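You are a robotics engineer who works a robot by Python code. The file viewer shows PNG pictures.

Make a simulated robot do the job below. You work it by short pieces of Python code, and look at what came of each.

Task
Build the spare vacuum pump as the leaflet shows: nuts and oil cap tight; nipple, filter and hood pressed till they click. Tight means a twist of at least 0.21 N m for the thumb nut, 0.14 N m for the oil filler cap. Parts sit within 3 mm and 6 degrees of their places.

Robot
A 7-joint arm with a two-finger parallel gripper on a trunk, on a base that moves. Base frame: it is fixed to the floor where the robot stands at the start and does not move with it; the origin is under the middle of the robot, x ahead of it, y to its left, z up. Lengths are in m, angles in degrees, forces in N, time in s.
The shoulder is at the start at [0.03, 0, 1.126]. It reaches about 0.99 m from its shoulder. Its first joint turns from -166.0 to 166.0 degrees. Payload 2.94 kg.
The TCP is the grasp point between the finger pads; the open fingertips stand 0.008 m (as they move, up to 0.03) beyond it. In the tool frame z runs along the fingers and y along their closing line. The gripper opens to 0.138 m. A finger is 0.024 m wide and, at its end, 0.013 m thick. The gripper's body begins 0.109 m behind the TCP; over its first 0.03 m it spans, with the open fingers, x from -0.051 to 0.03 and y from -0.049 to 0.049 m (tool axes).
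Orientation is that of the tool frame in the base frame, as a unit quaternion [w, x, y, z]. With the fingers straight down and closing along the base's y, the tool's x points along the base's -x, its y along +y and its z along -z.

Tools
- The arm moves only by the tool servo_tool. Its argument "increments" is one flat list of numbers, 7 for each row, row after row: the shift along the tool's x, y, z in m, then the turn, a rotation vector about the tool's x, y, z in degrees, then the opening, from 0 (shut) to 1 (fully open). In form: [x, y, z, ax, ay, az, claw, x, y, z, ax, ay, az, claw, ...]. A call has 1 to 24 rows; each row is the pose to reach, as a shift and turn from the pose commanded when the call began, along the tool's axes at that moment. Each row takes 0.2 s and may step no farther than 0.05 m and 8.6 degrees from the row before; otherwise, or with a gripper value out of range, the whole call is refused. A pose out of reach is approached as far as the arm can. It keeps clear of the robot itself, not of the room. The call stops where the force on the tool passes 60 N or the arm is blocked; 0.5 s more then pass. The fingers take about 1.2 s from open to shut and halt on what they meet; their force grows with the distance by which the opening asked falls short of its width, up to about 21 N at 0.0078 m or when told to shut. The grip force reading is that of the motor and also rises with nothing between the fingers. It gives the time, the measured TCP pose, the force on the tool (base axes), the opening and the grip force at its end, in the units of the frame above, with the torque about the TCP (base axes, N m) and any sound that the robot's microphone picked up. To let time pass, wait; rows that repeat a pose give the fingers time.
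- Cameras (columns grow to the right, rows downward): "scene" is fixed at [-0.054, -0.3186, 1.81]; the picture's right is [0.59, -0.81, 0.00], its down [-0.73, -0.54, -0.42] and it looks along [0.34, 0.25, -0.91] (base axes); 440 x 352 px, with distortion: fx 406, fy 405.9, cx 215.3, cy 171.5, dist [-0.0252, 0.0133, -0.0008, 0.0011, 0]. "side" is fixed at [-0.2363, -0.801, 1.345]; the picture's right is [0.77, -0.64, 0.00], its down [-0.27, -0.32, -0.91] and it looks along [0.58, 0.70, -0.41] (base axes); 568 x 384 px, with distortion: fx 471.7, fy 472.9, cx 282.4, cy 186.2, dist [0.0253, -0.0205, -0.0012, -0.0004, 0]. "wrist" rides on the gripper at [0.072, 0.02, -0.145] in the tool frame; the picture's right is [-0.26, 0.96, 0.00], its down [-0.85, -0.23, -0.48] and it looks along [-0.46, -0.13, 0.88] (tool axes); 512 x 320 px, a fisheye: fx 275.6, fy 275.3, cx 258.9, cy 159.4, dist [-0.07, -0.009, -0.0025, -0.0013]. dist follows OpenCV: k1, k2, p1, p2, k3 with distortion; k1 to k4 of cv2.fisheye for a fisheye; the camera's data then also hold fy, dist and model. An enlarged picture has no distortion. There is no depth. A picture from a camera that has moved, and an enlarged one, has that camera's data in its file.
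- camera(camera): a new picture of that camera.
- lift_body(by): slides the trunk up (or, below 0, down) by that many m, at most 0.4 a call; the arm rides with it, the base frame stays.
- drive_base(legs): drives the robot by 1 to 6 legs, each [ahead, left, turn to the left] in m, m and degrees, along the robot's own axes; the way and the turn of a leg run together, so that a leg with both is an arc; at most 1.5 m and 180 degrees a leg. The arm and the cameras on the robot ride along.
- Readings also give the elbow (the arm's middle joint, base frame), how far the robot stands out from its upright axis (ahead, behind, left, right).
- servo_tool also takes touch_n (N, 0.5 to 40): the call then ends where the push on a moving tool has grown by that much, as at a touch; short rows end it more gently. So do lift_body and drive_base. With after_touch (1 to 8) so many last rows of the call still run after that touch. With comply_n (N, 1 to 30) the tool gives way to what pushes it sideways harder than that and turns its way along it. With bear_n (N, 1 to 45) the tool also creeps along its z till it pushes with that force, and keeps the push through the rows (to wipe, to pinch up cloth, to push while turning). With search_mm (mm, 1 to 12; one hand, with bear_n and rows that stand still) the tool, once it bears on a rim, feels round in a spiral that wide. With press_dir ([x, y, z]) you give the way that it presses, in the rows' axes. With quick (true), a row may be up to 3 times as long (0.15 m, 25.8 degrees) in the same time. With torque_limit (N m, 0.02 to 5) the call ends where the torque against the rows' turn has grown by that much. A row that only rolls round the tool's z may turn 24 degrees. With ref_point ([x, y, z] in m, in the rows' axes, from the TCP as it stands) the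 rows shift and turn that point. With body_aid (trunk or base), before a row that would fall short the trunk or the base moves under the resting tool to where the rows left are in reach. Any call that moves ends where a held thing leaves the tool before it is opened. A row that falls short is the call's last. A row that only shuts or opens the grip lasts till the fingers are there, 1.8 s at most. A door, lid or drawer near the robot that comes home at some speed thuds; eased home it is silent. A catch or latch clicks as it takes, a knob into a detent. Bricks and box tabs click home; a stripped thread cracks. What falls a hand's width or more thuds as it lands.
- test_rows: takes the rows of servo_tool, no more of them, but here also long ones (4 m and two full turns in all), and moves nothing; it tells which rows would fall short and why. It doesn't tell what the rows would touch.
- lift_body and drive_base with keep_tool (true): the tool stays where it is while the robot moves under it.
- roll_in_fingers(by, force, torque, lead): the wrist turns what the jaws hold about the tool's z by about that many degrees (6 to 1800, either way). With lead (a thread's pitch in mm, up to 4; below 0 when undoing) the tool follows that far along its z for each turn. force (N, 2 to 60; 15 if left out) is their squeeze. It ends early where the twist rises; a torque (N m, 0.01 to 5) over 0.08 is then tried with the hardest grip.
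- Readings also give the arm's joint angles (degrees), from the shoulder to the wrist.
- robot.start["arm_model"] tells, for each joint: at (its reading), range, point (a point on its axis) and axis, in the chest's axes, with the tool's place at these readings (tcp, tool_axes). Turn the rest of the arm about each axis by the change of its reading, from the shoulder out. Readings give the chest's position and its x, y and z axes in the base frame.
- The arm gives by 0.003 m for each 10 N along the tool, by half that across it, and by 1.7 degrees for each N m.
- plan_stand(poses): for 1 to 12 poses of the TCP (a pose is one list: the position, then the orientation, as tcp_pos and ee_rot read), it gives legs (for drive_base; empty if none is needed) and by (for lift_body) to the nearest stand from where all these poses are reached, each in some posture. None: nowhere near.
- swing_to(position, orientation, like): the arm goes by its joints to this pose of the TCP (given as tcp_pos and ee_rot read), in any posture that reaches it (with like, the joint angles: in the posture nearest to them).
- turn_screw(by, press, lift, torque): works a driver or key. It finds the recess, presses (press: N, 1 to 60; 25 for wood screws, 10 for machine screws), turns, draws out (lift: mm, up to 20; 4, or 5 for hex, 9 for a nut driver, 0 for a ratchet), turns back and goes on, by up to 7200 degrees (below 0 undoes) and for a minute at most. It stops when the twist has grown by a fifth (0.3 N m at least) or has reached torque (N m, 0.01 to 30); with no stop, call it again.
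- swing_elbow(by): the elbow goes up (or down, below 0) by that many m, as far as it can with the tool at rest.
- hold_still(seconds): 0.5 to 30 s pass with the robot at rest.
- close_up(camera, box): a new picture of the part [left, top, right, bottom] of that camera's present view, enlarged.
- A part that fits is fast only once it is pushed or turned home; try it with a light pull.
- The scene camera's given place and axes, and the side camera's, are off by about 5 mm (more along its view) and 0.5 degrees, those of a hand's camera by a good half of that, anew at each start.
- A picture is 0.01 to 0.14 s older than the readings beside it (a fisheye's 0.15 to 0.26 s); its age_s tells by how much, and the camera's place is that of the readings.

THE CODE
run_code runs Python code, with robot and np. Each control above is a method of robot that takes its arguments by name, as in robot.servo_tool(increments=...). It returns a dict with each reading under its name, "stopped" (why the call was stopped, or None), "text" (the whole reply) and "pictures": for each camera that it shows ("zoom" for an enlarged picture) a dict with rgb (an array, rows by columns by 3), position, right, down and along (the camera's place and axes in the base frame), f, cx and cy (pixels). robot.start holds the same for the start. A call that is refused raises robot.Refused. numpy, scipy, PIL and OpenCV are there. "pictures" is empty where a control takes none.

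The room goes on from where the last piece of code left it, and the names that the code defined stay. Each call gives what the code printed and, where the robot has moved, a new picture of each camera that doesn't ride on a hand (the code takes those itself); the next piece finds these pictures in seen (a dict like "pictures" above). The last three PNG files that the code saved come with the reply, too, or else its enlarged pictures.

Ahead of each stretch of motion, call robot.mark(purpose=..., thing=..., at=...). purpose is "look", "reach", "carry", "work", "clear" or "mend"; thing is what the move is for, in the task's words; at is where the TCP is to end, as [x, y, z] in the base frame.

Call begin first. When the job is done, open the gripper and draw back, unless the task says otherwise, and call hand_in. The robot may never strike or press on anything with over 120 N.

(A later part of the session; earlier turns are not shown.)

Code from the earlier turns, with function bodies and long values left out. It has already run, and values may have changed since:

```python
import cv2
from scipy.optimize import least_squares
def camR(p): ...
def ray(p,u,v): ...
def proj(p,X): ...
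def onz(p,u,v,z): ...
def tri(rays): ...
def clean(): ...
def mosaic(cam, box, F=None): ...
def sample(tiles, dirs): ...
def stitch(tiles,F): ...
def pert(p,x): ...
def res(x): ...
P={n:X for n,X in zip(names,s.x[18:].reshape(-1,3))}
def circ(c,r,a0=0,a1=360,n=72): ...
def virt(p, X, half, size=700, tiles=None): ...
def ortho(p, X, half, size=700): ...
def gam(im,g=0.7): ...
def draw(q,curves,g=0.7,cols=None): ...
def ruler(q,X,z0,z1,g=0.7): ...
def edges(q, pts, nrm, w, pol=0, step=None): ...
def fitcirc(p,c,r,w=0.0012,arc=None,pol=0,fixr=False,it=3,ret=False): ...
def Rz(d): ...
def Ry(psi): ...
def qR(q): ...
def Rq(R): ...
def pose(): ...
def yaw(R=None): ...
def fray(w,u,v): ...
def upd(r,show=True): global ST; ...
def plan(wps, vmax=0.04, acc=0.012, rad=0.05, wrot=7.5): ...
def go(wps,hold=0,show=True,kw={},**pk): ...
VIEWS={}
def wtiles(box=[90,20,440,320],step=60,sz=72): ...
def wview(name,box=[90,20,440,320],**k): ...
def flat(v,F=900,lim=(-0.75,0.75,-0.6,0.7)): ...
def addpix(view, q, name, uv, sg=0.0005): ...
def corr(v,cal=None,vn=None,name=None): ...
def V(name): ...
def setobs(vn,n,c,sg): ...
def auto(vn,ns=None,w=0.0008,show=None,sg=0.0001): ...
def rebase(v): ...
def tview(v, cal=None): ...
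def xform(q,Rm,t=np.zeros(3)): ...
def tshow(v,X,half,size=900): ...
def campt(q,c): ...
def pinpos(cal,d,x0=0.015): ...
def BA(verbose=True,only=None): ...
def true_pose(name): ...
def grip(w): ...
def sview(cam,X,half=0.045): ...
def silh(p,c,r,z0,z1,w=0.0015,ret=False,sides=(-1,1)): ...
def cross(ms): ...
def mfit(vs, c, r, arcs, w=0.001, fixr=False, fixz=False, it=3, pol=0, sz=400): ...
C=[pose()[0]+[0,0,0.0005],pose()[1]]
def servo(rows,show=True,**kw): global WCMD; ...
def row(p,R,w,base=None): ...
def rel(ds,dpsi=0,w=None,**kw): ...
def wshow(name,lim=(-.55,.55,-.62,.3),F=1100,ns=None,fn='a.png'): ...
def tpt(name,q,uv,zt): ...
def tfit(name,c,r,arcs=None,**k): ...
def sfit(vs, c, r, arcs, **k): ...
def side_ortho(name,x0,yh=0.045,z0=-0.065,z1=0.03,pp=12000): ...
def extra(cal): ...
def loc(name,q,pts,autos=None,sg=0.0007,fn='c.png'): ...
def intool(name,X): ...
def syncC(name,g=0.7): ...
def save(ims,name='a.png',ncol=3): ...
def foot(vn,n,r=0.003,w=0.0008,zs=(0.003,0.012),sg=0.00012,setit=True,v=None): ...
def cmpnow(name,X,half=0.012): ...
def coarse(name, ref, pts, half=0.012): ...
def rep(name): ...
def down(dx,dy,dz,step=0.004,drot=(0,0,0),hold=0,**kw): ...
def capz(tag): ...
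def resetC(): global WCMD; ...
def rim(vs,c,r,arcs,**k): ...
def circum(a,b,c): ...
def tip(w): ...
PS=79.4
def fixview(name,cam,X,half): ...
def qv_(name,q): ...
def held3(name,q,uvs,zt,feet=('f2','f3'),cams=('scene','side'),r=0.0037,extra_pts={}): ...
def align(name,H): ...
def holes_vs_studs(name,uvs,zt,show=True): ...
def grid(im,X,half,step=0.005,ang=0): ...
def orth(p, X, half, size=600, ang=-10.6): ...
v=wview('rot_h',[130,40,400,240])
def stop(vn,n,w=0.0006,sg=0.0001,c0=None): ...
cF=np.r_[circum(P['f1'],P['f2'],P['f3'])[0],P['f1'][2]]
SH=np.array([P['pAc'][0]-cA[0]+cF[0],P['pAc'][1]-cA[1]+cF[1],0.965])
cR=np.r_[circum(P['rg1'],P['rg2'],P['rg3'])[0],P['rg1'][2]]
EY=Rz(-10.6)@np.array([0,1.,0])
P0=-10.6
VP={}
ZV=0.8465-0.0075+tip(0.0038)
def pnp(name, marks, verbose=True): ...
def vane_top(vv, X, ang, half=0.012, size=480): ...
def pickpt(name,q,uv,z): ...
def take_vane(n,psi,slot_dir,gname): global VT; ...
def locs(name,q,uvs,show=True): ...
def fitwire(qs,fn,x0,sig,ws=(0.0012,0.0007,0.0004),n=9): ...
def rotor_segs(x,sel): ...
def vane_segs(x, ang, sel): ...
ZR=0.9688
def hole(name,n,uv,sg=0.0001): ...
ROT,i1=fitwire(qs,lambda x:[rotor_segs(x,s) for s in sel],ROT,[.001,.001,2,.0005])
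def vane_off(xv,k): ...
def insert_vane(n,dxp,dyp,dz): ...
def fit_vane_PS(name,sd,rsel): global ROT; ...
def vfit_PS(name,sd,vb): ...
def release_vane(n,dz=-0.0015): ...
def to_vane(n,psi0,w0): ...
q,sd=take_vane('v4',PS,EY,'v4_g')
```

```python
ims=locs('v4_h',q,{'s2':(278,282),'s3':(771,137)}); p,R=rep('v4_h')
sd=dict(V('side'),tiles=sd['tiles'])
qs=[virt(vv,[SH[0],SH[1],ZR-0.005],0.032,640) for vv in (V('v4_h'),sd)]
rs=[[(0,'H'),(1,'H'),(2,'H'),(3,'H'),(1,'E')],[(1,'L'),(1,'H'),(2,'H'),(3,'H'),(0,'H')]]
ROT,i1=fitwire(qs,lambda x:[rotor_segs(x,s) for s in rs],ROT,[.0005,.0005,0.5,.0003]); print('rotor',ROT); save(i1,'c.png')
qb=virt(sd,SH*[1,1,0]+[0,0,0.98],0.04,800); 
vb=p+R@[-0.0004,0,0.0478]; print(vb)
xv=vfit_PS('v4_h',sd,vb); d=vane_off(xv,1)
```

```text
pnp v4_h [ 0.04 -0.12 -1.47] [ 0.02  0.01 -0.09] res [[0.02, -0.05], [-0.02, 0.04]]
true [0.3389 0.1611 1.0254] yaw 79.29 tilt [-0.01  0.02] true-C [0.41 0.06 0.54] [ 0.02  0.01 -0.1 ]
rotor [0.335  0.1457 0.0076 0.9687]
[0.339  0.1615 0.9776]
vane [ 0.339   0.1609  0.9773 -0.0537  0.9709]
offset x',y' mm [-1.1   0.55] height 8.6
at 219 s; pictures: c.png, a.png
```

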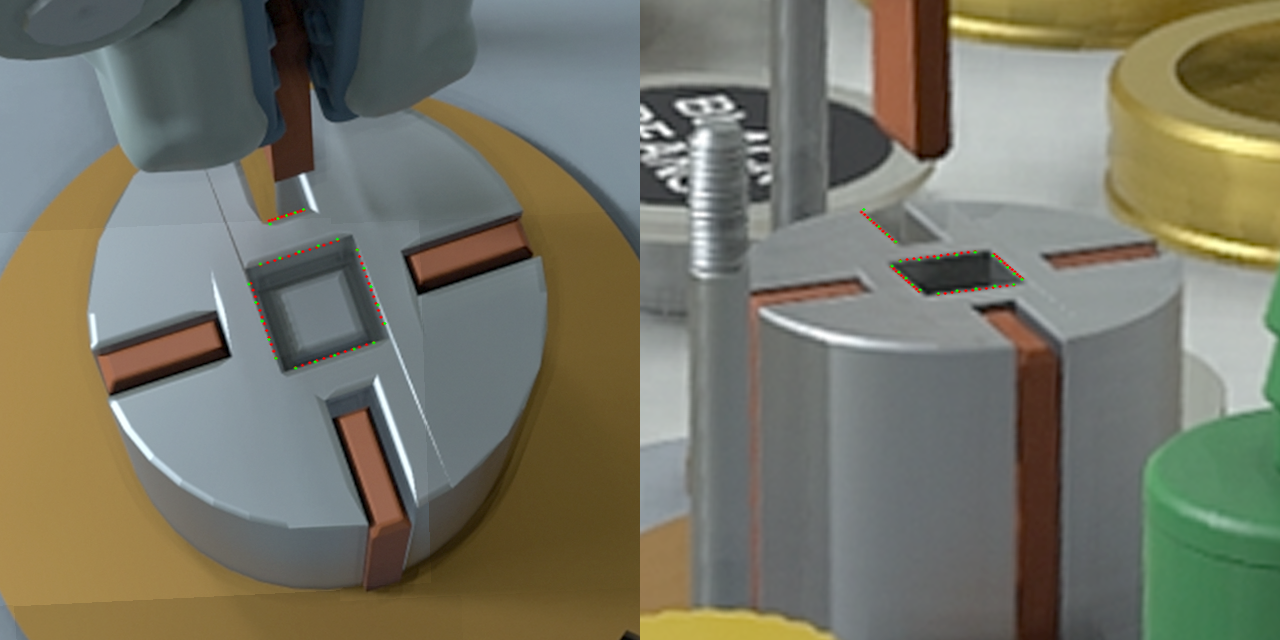

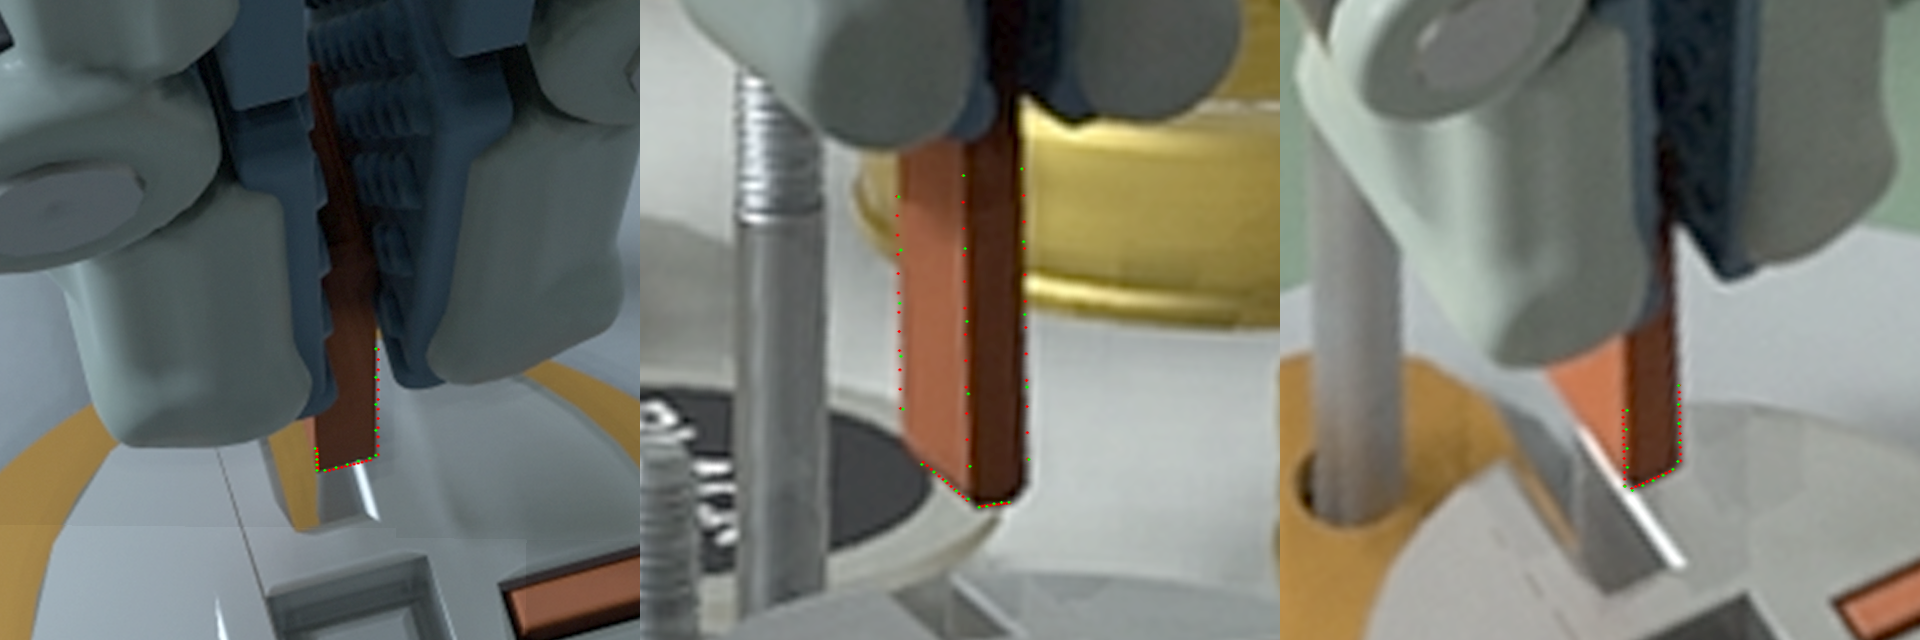

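```python
insert_vane('v4',-0.0009,0.0001,0.0322)
```

```text
t=221.3 [0.3391 0.1628 0.9926] yaw 79.38 tilt [0. 0.] w 0.004 gf 19.2 F [0.3, 1.0, -0.2] M [-0.01, 0.0, 0.02] j7 -50.8 | None ["joints allow a turn about the tool's z of: [240.0, -170.0]"]
   meas-cmd [ 1.44  1.52 -0.08] [-0.   -0.   -0.02]
t=222.2 [0.3393 0.1626 0.9931] yaw 79.38 tilt [0. 0.] w 0.0158 gf 0.1 F [-0.4, -0.2, 1.1] M [-0.02, 0.0, 0.0] j7 -50.9 | None ['mean force: [-0.04, 0.29, 0.84]', "joints allow a turn about the tool's z of: [240.0, -170.0]"]
given-vs-tcp [-1.11  0.51  0.9 ] [-0.026  0.119  0.066]
at 222 s; pictures: scene, side, a.png
```

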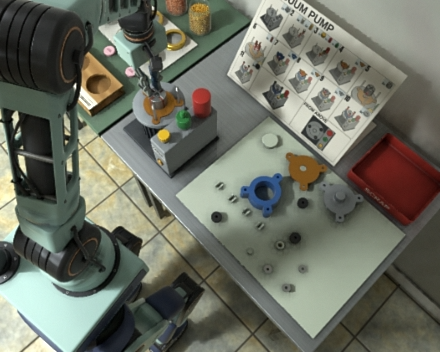

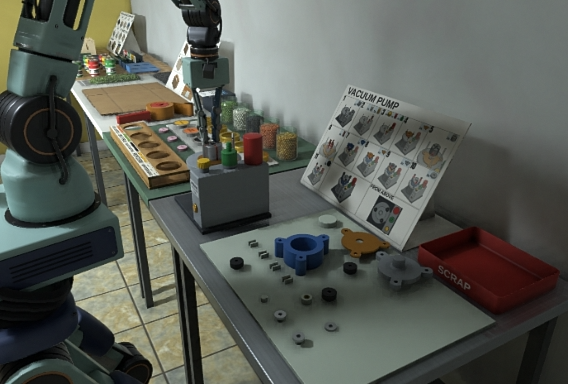

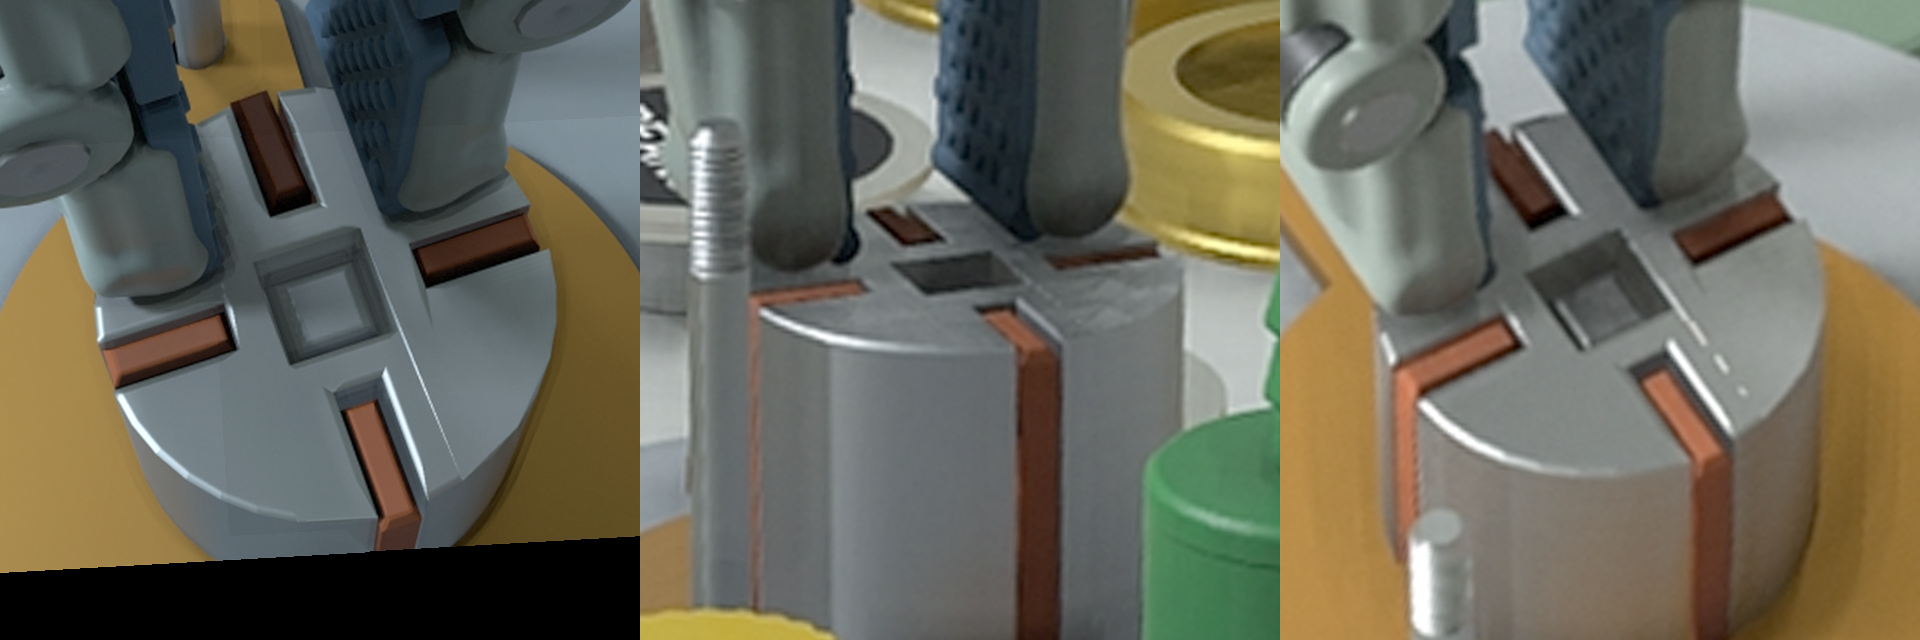

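```python
c,r,er,i=mfit([V('filter_h'),V('v4_g'),V('v3_g'),V('rot_g'),V('scene'),V('side')],[0.3272,-0.197,0.848],0.0273,[[(130,230)],[(-50,60),(120,200)],[(130,220)],[(120,240)],None,None],w=0.0008,fixz=True); print(cR,c,r,er)
a0=np.arctan2(*(P['rg2']-cR)[1::-1]); print('bore offset along lug',1000*(c-cR)[:2]@[np.cos(a0),np.sin(a0)],'across',1000*(c-cR)[:2]@[-np.sin(a0),np.cos(a0)])
save(i,'c.png',3)
v=wview('v4_r',[150,0,340,210]); rebase(v); q=flat(v,1100,(-.55,.65,-.6,.3))
v['tiles']=v['tiles']; qq=wshow('v4_r',(-.55,.65,-.62,.3),ns=['s1','s2','s3'],fn='b.png')
```

```text
code24:15: RuntimeWarning: divide by zero encountered in divide
  data.append((o,E-o,np.clip(st/np.median(st),0,1)*fore*np.clip(0.3/np.linalg.norm(d),0.5,2),E))
code24:15: RuntimeWarning: invalid value encountered in divide
  data.append((o,E-o,np.clip(st/np.median(st),0,1)*fore*np.clip(0.3/np.linalg.norm(d),0.5,2),E))
Traceback (most recent call last):
  File "code99", line 2, in <module>
    c,r,er,i=mfit([V('filter_h'),V('v4_g'),V('v3_g'),V('rot_g'),V('scene'),V('side')],[0.3272,-0.197,0.848],0.0273,[[(130,230)],[(-50,60),(120,200)],[(130,220)],[(120,240)],None,None],w=0.0008,fixz=True); print(cR,c,r,er)
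             ~~~~^^^^^^^^^^^^^^^^^^^^^^^^^^^^^^^^^^^^^^^^^^^^^^^^^^^^^^^^^^^^^^^^^^^^^^^^^^^^^^^^^^^^^^^^^^^^^^^^^^^^^^^^^^^^^^^^^^^^^^^^^^^^^^^^^^^^^^^^^^^^^^^^^^^^^^^^^^^^^^^^^^^^^^^^^^^^^^^^^^^^^^^^^^
  File "code24", line 19, in mfit
    s=least_squares(f,np.r_[c,r],loss='cauchy',x_scale=0.001)
ValueError: Residuals are not finite in the initial point.
at 222 s; pictures: none, as the robot has not moved
```

```python
c,r,er,i=mfit([V('v4_g'),V('v3_g'),V('scene'),V('side')],[0.3272,-0.197,0.848],0.0273,[[(-50,60),(120,200)],[(130,220)],None,None],w=0.0008,fixz=True); print(cR,c,r,er)
a0=np.arctan2(*(P['rg2']-cR)[1::-1]); print('bore offset along lug',1000*(c-cR)[:2]@[np.cos(a0),np.sin(a0)],'across',1000*(c-cR)[:2]@[-np.sin(a0),np.cos(a0)])
save(i,'c.png',4)
v=wview('v4_r',[150,0,340,210]); rebase(v)
q=wshow('v4_r',(-.55,.65,-.62,.3),ns=['s1','s2','s3'],fn='b.png')
```

```text
[ 0.3281 -0.1971  0.848 ] [ 0.3273 -0.197   0.848 ] 0.02733555469582575 0.023832218022784644
bore offset along lug -0.8090956353073575 across 0.04636211787912682
given-vs-tcp [-1.11  0.51  0.9 ] [-0.026  0.119  0.066]
at 222 s; pictures: c.png, b.png
```

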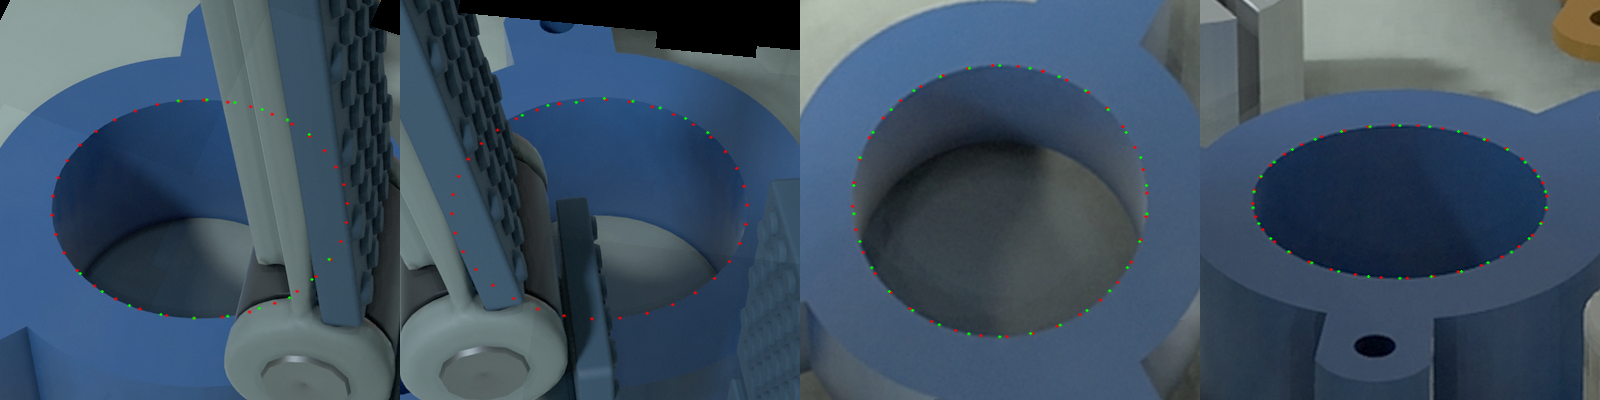

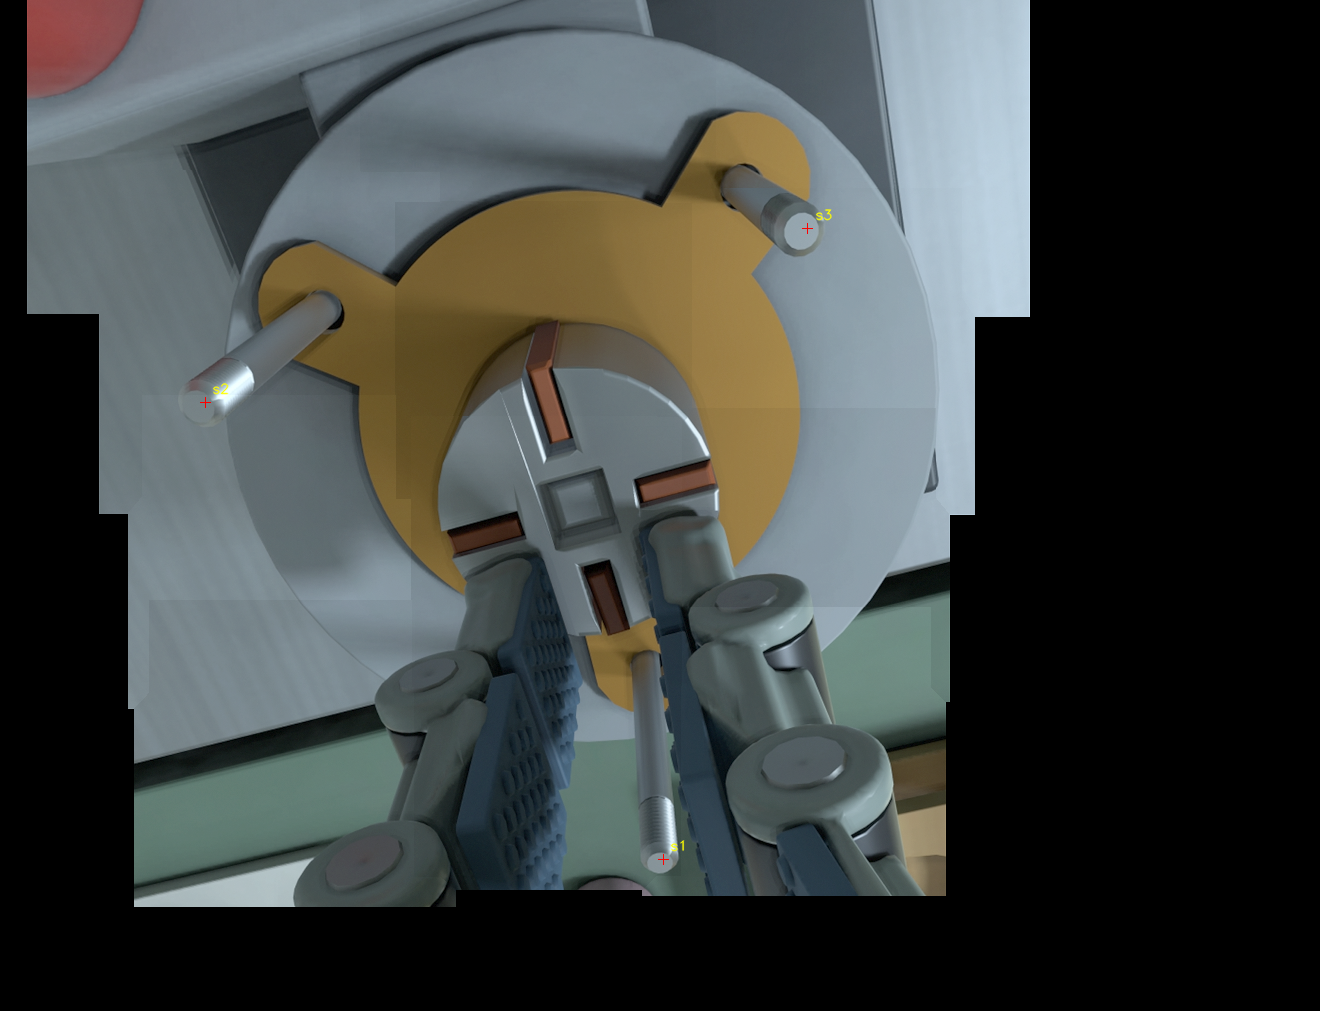

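```python
locs('v4_r',q,{'s2':(202,405),'s3':(802,231),'s1':(659,862)}); rep('v4_r')
BC=np.r_[cF[:2],ZR]-EY*0.0008
sc=sview('scene',SH+[0,0,0.005],0.03); ims=[]
for vv in (V('v4_r'),sc):
    im=grid(gam(orth(vv,BC-[0,0,0.001],0.03,900)),0,0.03,0.005); cv2.circle(im,(450,450),int(27.35*15),(0,255,255),1,cv2.LINE_AA); ims.append(im)
save(ims,'a.png')
```

```text
pnp v4_r [-0.7   0.01 -0.64] [-0.01  0.01 -0.14] res [[0.03, 0.03], [0.05, -0.02], [-0.08, -0.01]]
true [0.3386 0.1626 0.9925] yaw 79.24 tilt [-0.01 -0.01] true-C [ 0.44  0.8  -0.19] [-0.01  0.01 -0.15]
at 222 s; pictures: a.png
```

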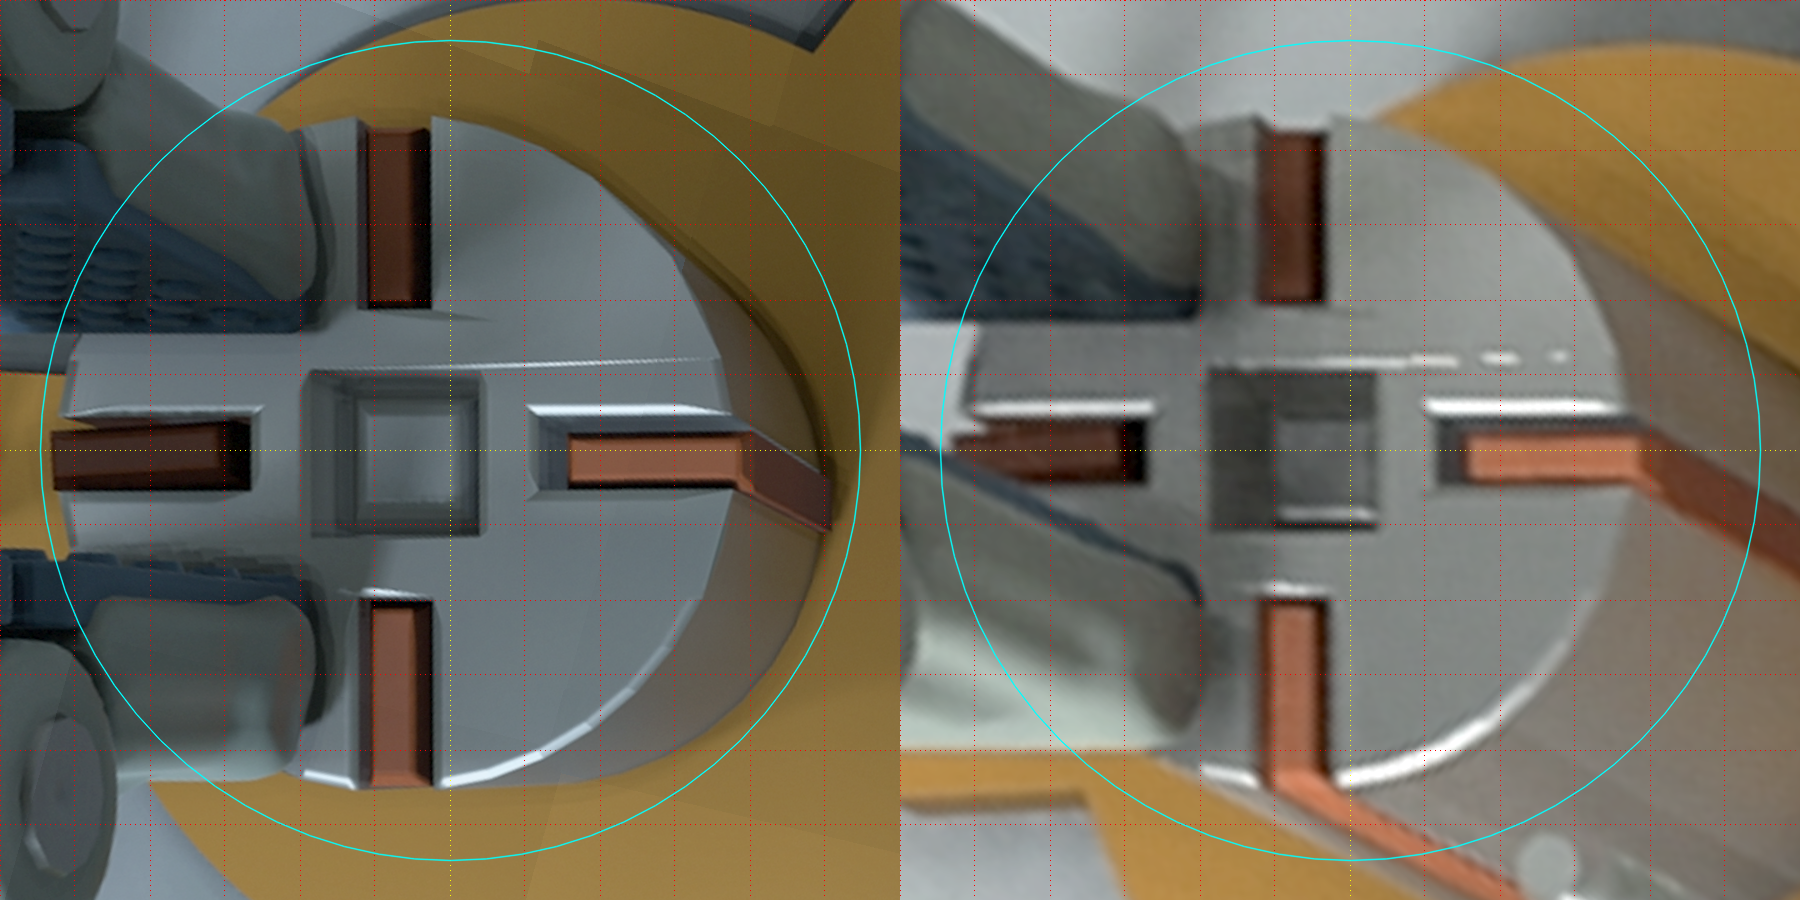

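```python
PR=float(np.degrees(np.arctan2(*(P['rg2']-cR)[1::-1]))); print(PR)
b=cR; zc=0.848-0.021+tip(0.081); p=C[0]
robot.mark(purpose='reach',thing='blue stator ring',at=[b[0],b[1],zc])
go([([p[0],p[1],1.06],PS,0.016),([b[0]+0.003,b[1]+0.12,1.055],None,None),([b[0],b[1],0.94],PR,0.094),([b[0],b[1],zc],PR,0.094)],rad=0.035,hold=2)
v=wview('ring_g',[100,20,420,260]); rebase(v); q=wshow('ring_g',(-.7,.7,-.55,.45),ns=['rg1','rg2','rg3','nut2','nut3','pB3'])
```

```text
-7.3342883550776685
t=226.5 [ 0.3281 -0.197   0.8479] yaw -7.45 tilt [0.35 0.09] w 0.0938 gf 0.0 F [0.5, 0.2, 0.2] M [0.0, 0.04, -0.01] j7 -22.5 | None ['mean force: [0.1, 0.39, -0.46]', "joints allow a turn about the tool's z of: [240.0, -200.0]"]
   meas-cmd [0.05 0.1  0.19] [ 0.09 -0.35 -0.12]
given-vs-tcp [0.41 0.02 0.78] [-0.031  0.381  0.245]
at 227 s; pictures: scene, side, a.png
```

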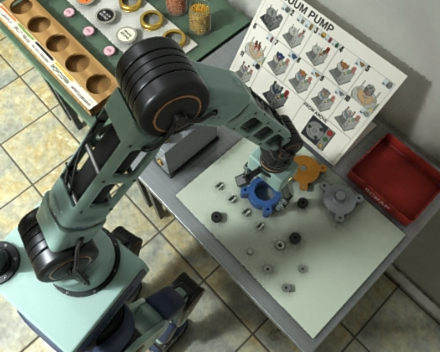

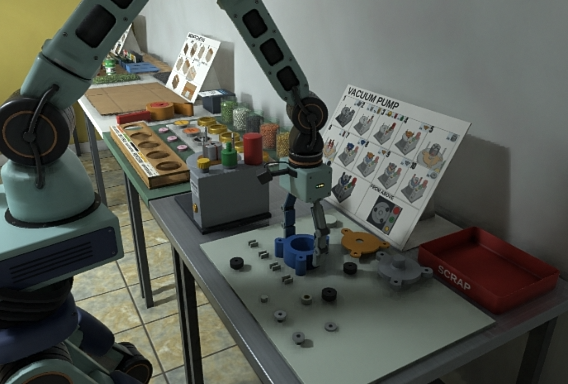

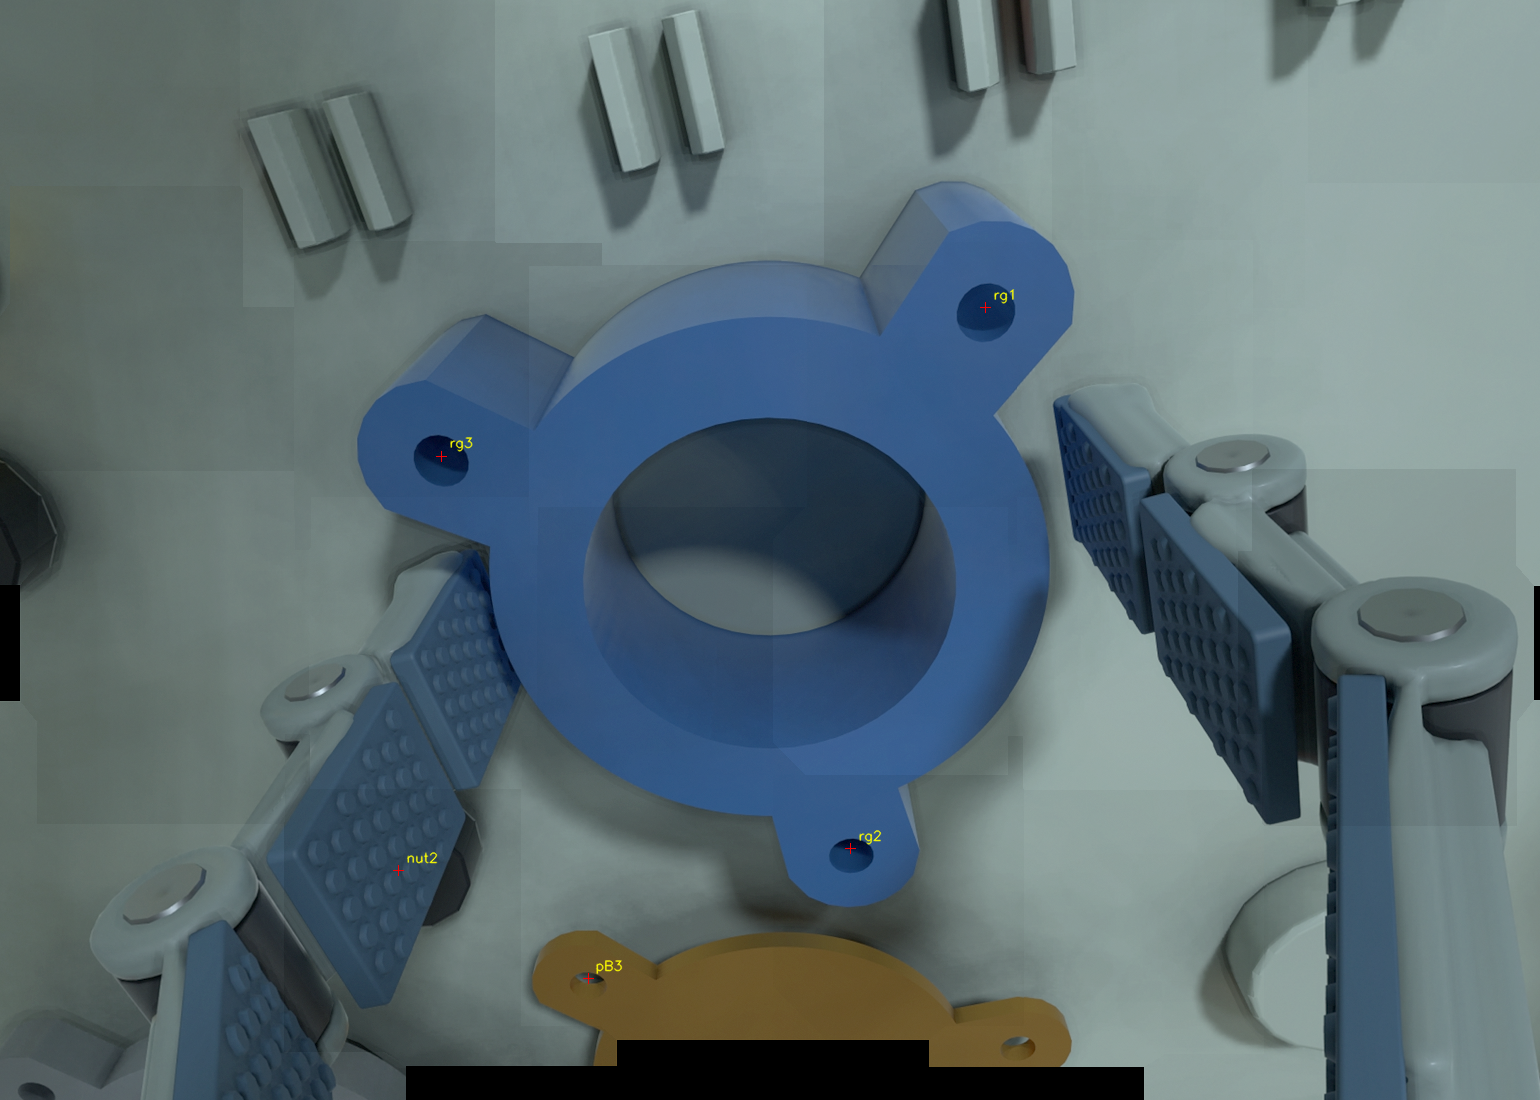

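```python
import inspect
pnp('ring_g',[hole('ring_g',n,uv) for n,uv in (('rg3',(441,460)),('rg1',(986,312)),('rg2',(851,855)),('pB3',(588,983)))])
rep('ring_g'); print(C[0],yaw(C[1]))
for n in ('rg1','rg2','rg3'): print(n,np.round(1000*intool('ring_g',P[n]),2))
```

```text
rg3 7.5 0.01
rg1 7.55 0.01
rg2 7.54 0.01
pB3 7.55 0.02
pnp ring_g [-0.46  0.15 -0.98] [ 0.04  0.19 -0.03] res [[-0.06, 0.1], [0.09, 0.0], [-0.01, -0.06], [-0.02, -0.05]]
true [ 0.3276 -0.1968  0.8469] yaw -7.48 tilt [0.16 0.13] true-C [-0.43  0.22 -0.85] [ 0.1  -0.06 -0.11]
[ 0.3281 -0.1971  0.8478] -7.369821306419832
rg1 [33.01 37.77 -1.04]
rg2 [-51.05  -0.06  -0.96]
rg3 [ 32.81 -38.33  -1.21]
at 227 s; pictures: none, as the robot has not moved
```

```python
syncC('ring_g',0.6)
r=grip(0)
v=wview('ring_c'); rebase(v); q=wshow('ring_c',(-.7,.7,-.65,.45),ns=['rg1','rg2','rg3'])
```

```text
t=227.6 [ 0.3284 -0.1973  0.848 ] yaw -7.45 tilt [0.35 0.09] w 0.0817 gf 20.9 F [0.4, 1.3, 2.2] M [-0.07, 0.0, 0.11] j7 -22.5 | None ['mean force: [-0.22, -0.57, 0.14]', "joints allow a turn about the tool's z of: [240.0, -200.0]"]
given-vs-tcp [0.51 0.22 0.68] [-0.073  0.379  0.237]
at 228 s; pictures: scene, side, a.png
```

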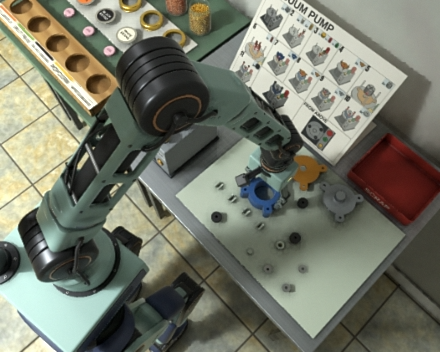

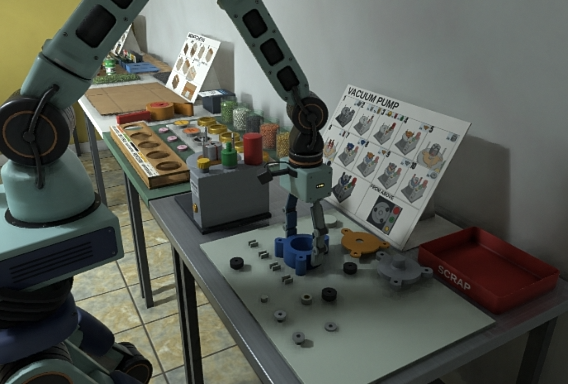

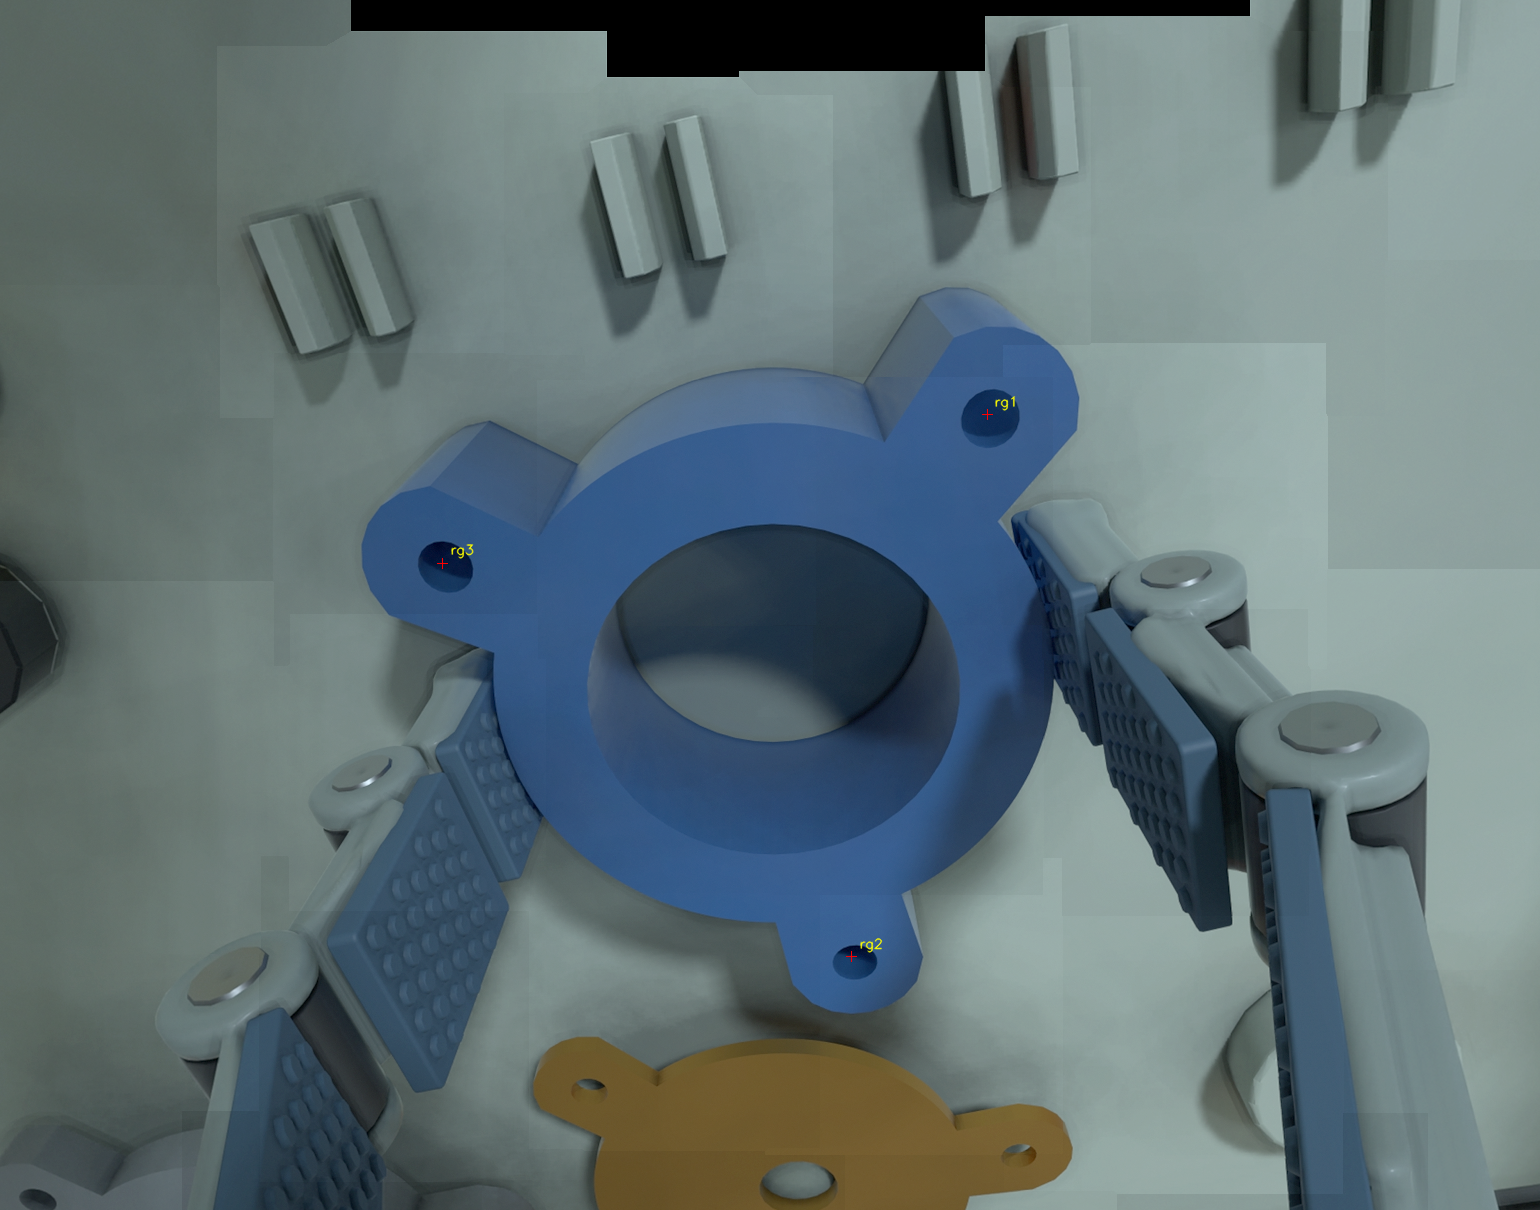

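```python
pnp('ring_c',[hole('ring_c',n,uv) for n,uv in (('rg3',(445,566)),('rg1',(990,418)),('rg2',(854,962)),('pB3',(589,1090)),('pB1',(1018,1156)))])
rep('ring_c')
for n in ('rg1','rg2','rg3'): print(n,np.round(1000*intool('ring_c',P[n]),2))
HR=np.array([intool('ring_c',P[n]) for n in ('rg2','rg3','rg1')])
S3=np.array([P[n] for n in ('f1','f2','f3')])
def fitpose(Ht,S):
    # yaw & tcp xy that puts tool-frame holes Ht on S
    best=least_squares(lambda x:((np.array([x[0],x[1],0])+Ht@Ry(x[2]).T)-S)[:,:2].ravel(),[0.335,0.143,79.4],x_scale=[.001,.001,1])
    return best.x,np.round(best.fun*1000,2)
x,res=fitpose(HR,S3); print(x,res)
tgt=np.array([x[0],x[1],1.043])
robot.mark(purpose='carry',thing='blue stator ring',at=[float(tgt[0]),float(tgt[1]),0.970])
p0=C[0].copy()
r=go([((p0[0],p0[1],0.93),yaw(),0),((0.33,-0.12,1.078),None,0),((tgt[0],tgt[1]-0.02,1.078),x[2],0),(tgt,x[2],0)],rad=0.05,hold=2)
v=wview('ring_h'); rebase(v); q=wshow('ring_h',(-.7,.7,-.65,.45),ns=['s1','s2','s3'])
```

```text
rg3 7.5 0.01
rg1 7.53 0.01
rg2 7.52 0.01
pB3 7.53 0.03
pB1 7.42 0.02
pnp ring_c [-0.53 -0.21 -0.78] [0.04 0.15 0.09] res [[-0.09, -0.0], [0.11, 0.06], [-0.19, -0.04], [0.09, 0.03], [0.04, -0.05]]
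true [ 0.3279 -0.1975  0.8472] yaw -7.37 tilt [0.2  0.13] true-C [ 0.05 -0.58 -0.05] [ 0.04 -0.06  0.07]
rg1 [33.25 38.47 -0.76]
rg2 [-50.74   0.46  -0.63]
rg3 [ 33.2  -37.64  -0.94]
[ 0.3354  0.1428 79.3557] [ 0.03  0.01  0.04  0.01 -0.07 -0.03]
t=231.7 [0.3353 0.1438 1.0408] yaw 79.54 tilt [-0.06  0.25] w 0.0817 gf 20.3 F [0.3, -0.1, -9.5] M [0.06, -0.04, -0.04] j7 -55.1 | None ['mean force: [0.09, 0.27, -9.88]', "joints allow a turn about the tool's z of: [240.0, -170.0]"]
Traceback (most recent call last):
  File "code106", line 15, in <module>
    v=wview('ring_h'); rebase(v); q=wshow('ring_h',(-.7,.7,-.65,.45),ns=['s1','s2','s3'])
                       ~~~~~~^^^
  File "code19", line 8, in rebase
    print('given-vs-tcp',np.round(1000*(v['given']['position']-v['tcp']-v['R']@HP),2),np.round(np.degrees(Rot.from_matrix(Rg@Rt.T).as_rotvec()),3))
                                                                                                          ~~~~~~~~~~~~~~~^^^^^^^^^
ValueError: Non-positive determinant (left-handed or null coordinate frame) in rotation matrix 0: [[ 0.0355 -0.0532  0.0152]
 [ 0.0195  0.0189 -0.0445]
 [ 0.0166 -0.0037 -0.0191]].
at 232 s; pictures: scene, side, 1067_zoom.png, 1068_zoom.png, 1069_zoom.png
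```

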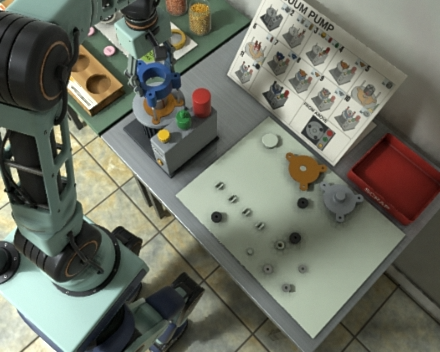

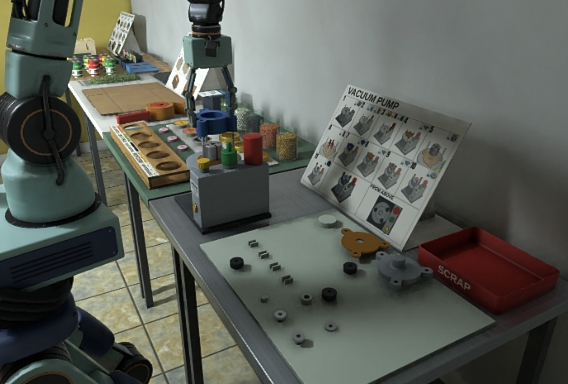

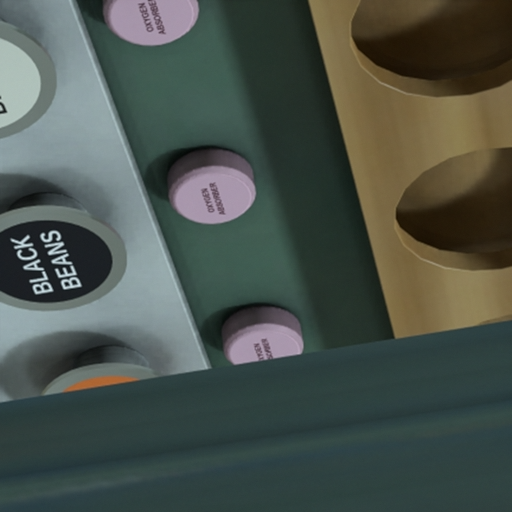

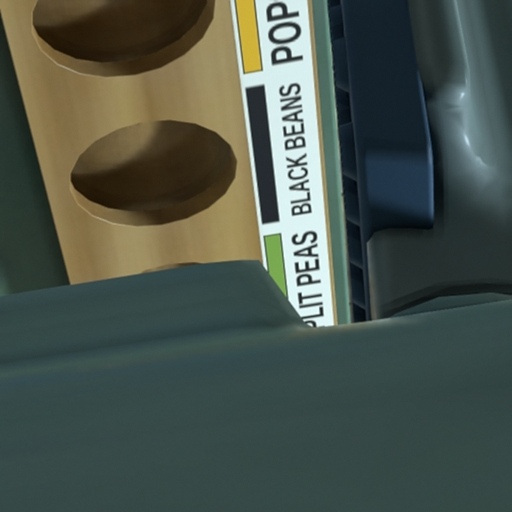

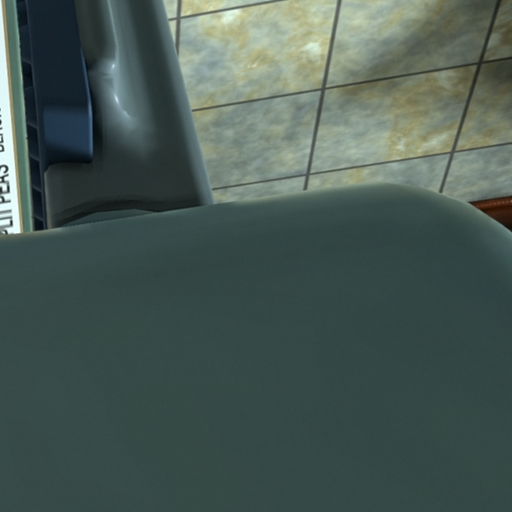

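```python
HRING=HR.copy()
import linecache,re
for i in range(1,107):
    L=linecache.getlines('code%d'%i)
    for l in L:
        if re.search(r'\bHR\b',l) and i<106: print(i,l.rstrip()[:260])
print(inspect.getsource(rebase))
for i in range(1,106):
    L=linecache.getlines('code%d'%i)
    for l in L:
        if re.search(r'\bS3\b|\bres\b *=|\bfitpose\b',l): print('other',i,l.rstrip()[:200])
```

```text
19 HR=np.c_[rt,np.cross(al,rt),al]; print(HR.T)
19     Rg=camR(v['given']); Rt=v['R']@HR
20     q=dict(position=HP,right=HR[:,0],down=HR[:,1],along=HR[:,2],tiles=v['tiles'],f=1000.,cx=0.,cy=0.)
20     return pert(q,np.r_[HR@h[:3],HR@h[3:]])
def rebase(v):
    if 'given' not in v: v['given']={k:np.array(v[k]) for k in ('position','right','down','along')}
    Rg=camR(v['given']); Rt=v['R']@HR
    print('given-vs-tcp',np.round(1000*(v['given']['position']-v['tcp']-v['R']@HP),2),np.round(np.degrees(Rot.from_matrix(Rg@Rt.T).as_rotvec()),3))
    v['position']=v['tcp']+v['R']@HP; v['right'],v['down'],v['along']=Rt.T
at 232 s; pictures: none, as the robot has not moved
```

```python
_al=np.array([-0.4598,-0.1261,0.8791]); _al/=np.linalg.norm(_al); _rt=np.cross([0,0,1.],-_al); _rt/=np.linalg.norm(_rt)
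HR=np.c_[_rt,np.cross(_al,_rt),_al]; print(HR.T)
rebase(VIEWS['ring_c'])
v=wview('ring_h'); rebase(v); q=wshow('ring_h',(-.7,.7,-.65,.45),ns=['s1','s2','s3','oil','inlet','exh'])
sc=sview('scene',[0.335,0.143,1.0],0.075); sd=sview('side',[0.335,0.143,1.0],0.075)
save([gam(virt(sc,[0.335,0.143,1.0],0.075,950)['rgb']),gam(virt(sd,[0.335,0.143,1.0],0.075,950)['rgb'])],'b.png',2)
```

```text
[[-0.2645  0.9644  0.    ]
 [-0.8477 -0.2325 -0.4767]
 [-0.4598 -0.1261  0.879 ]]
given-vs-tcp [0.51 0.22 0.68] [-0.073  0.379  0.237]
given-vs-tcp [0.15 0.43 2.16] [-0.237  0.056  0.11 ]
at 232 s; pictures: a.png, b.png
```

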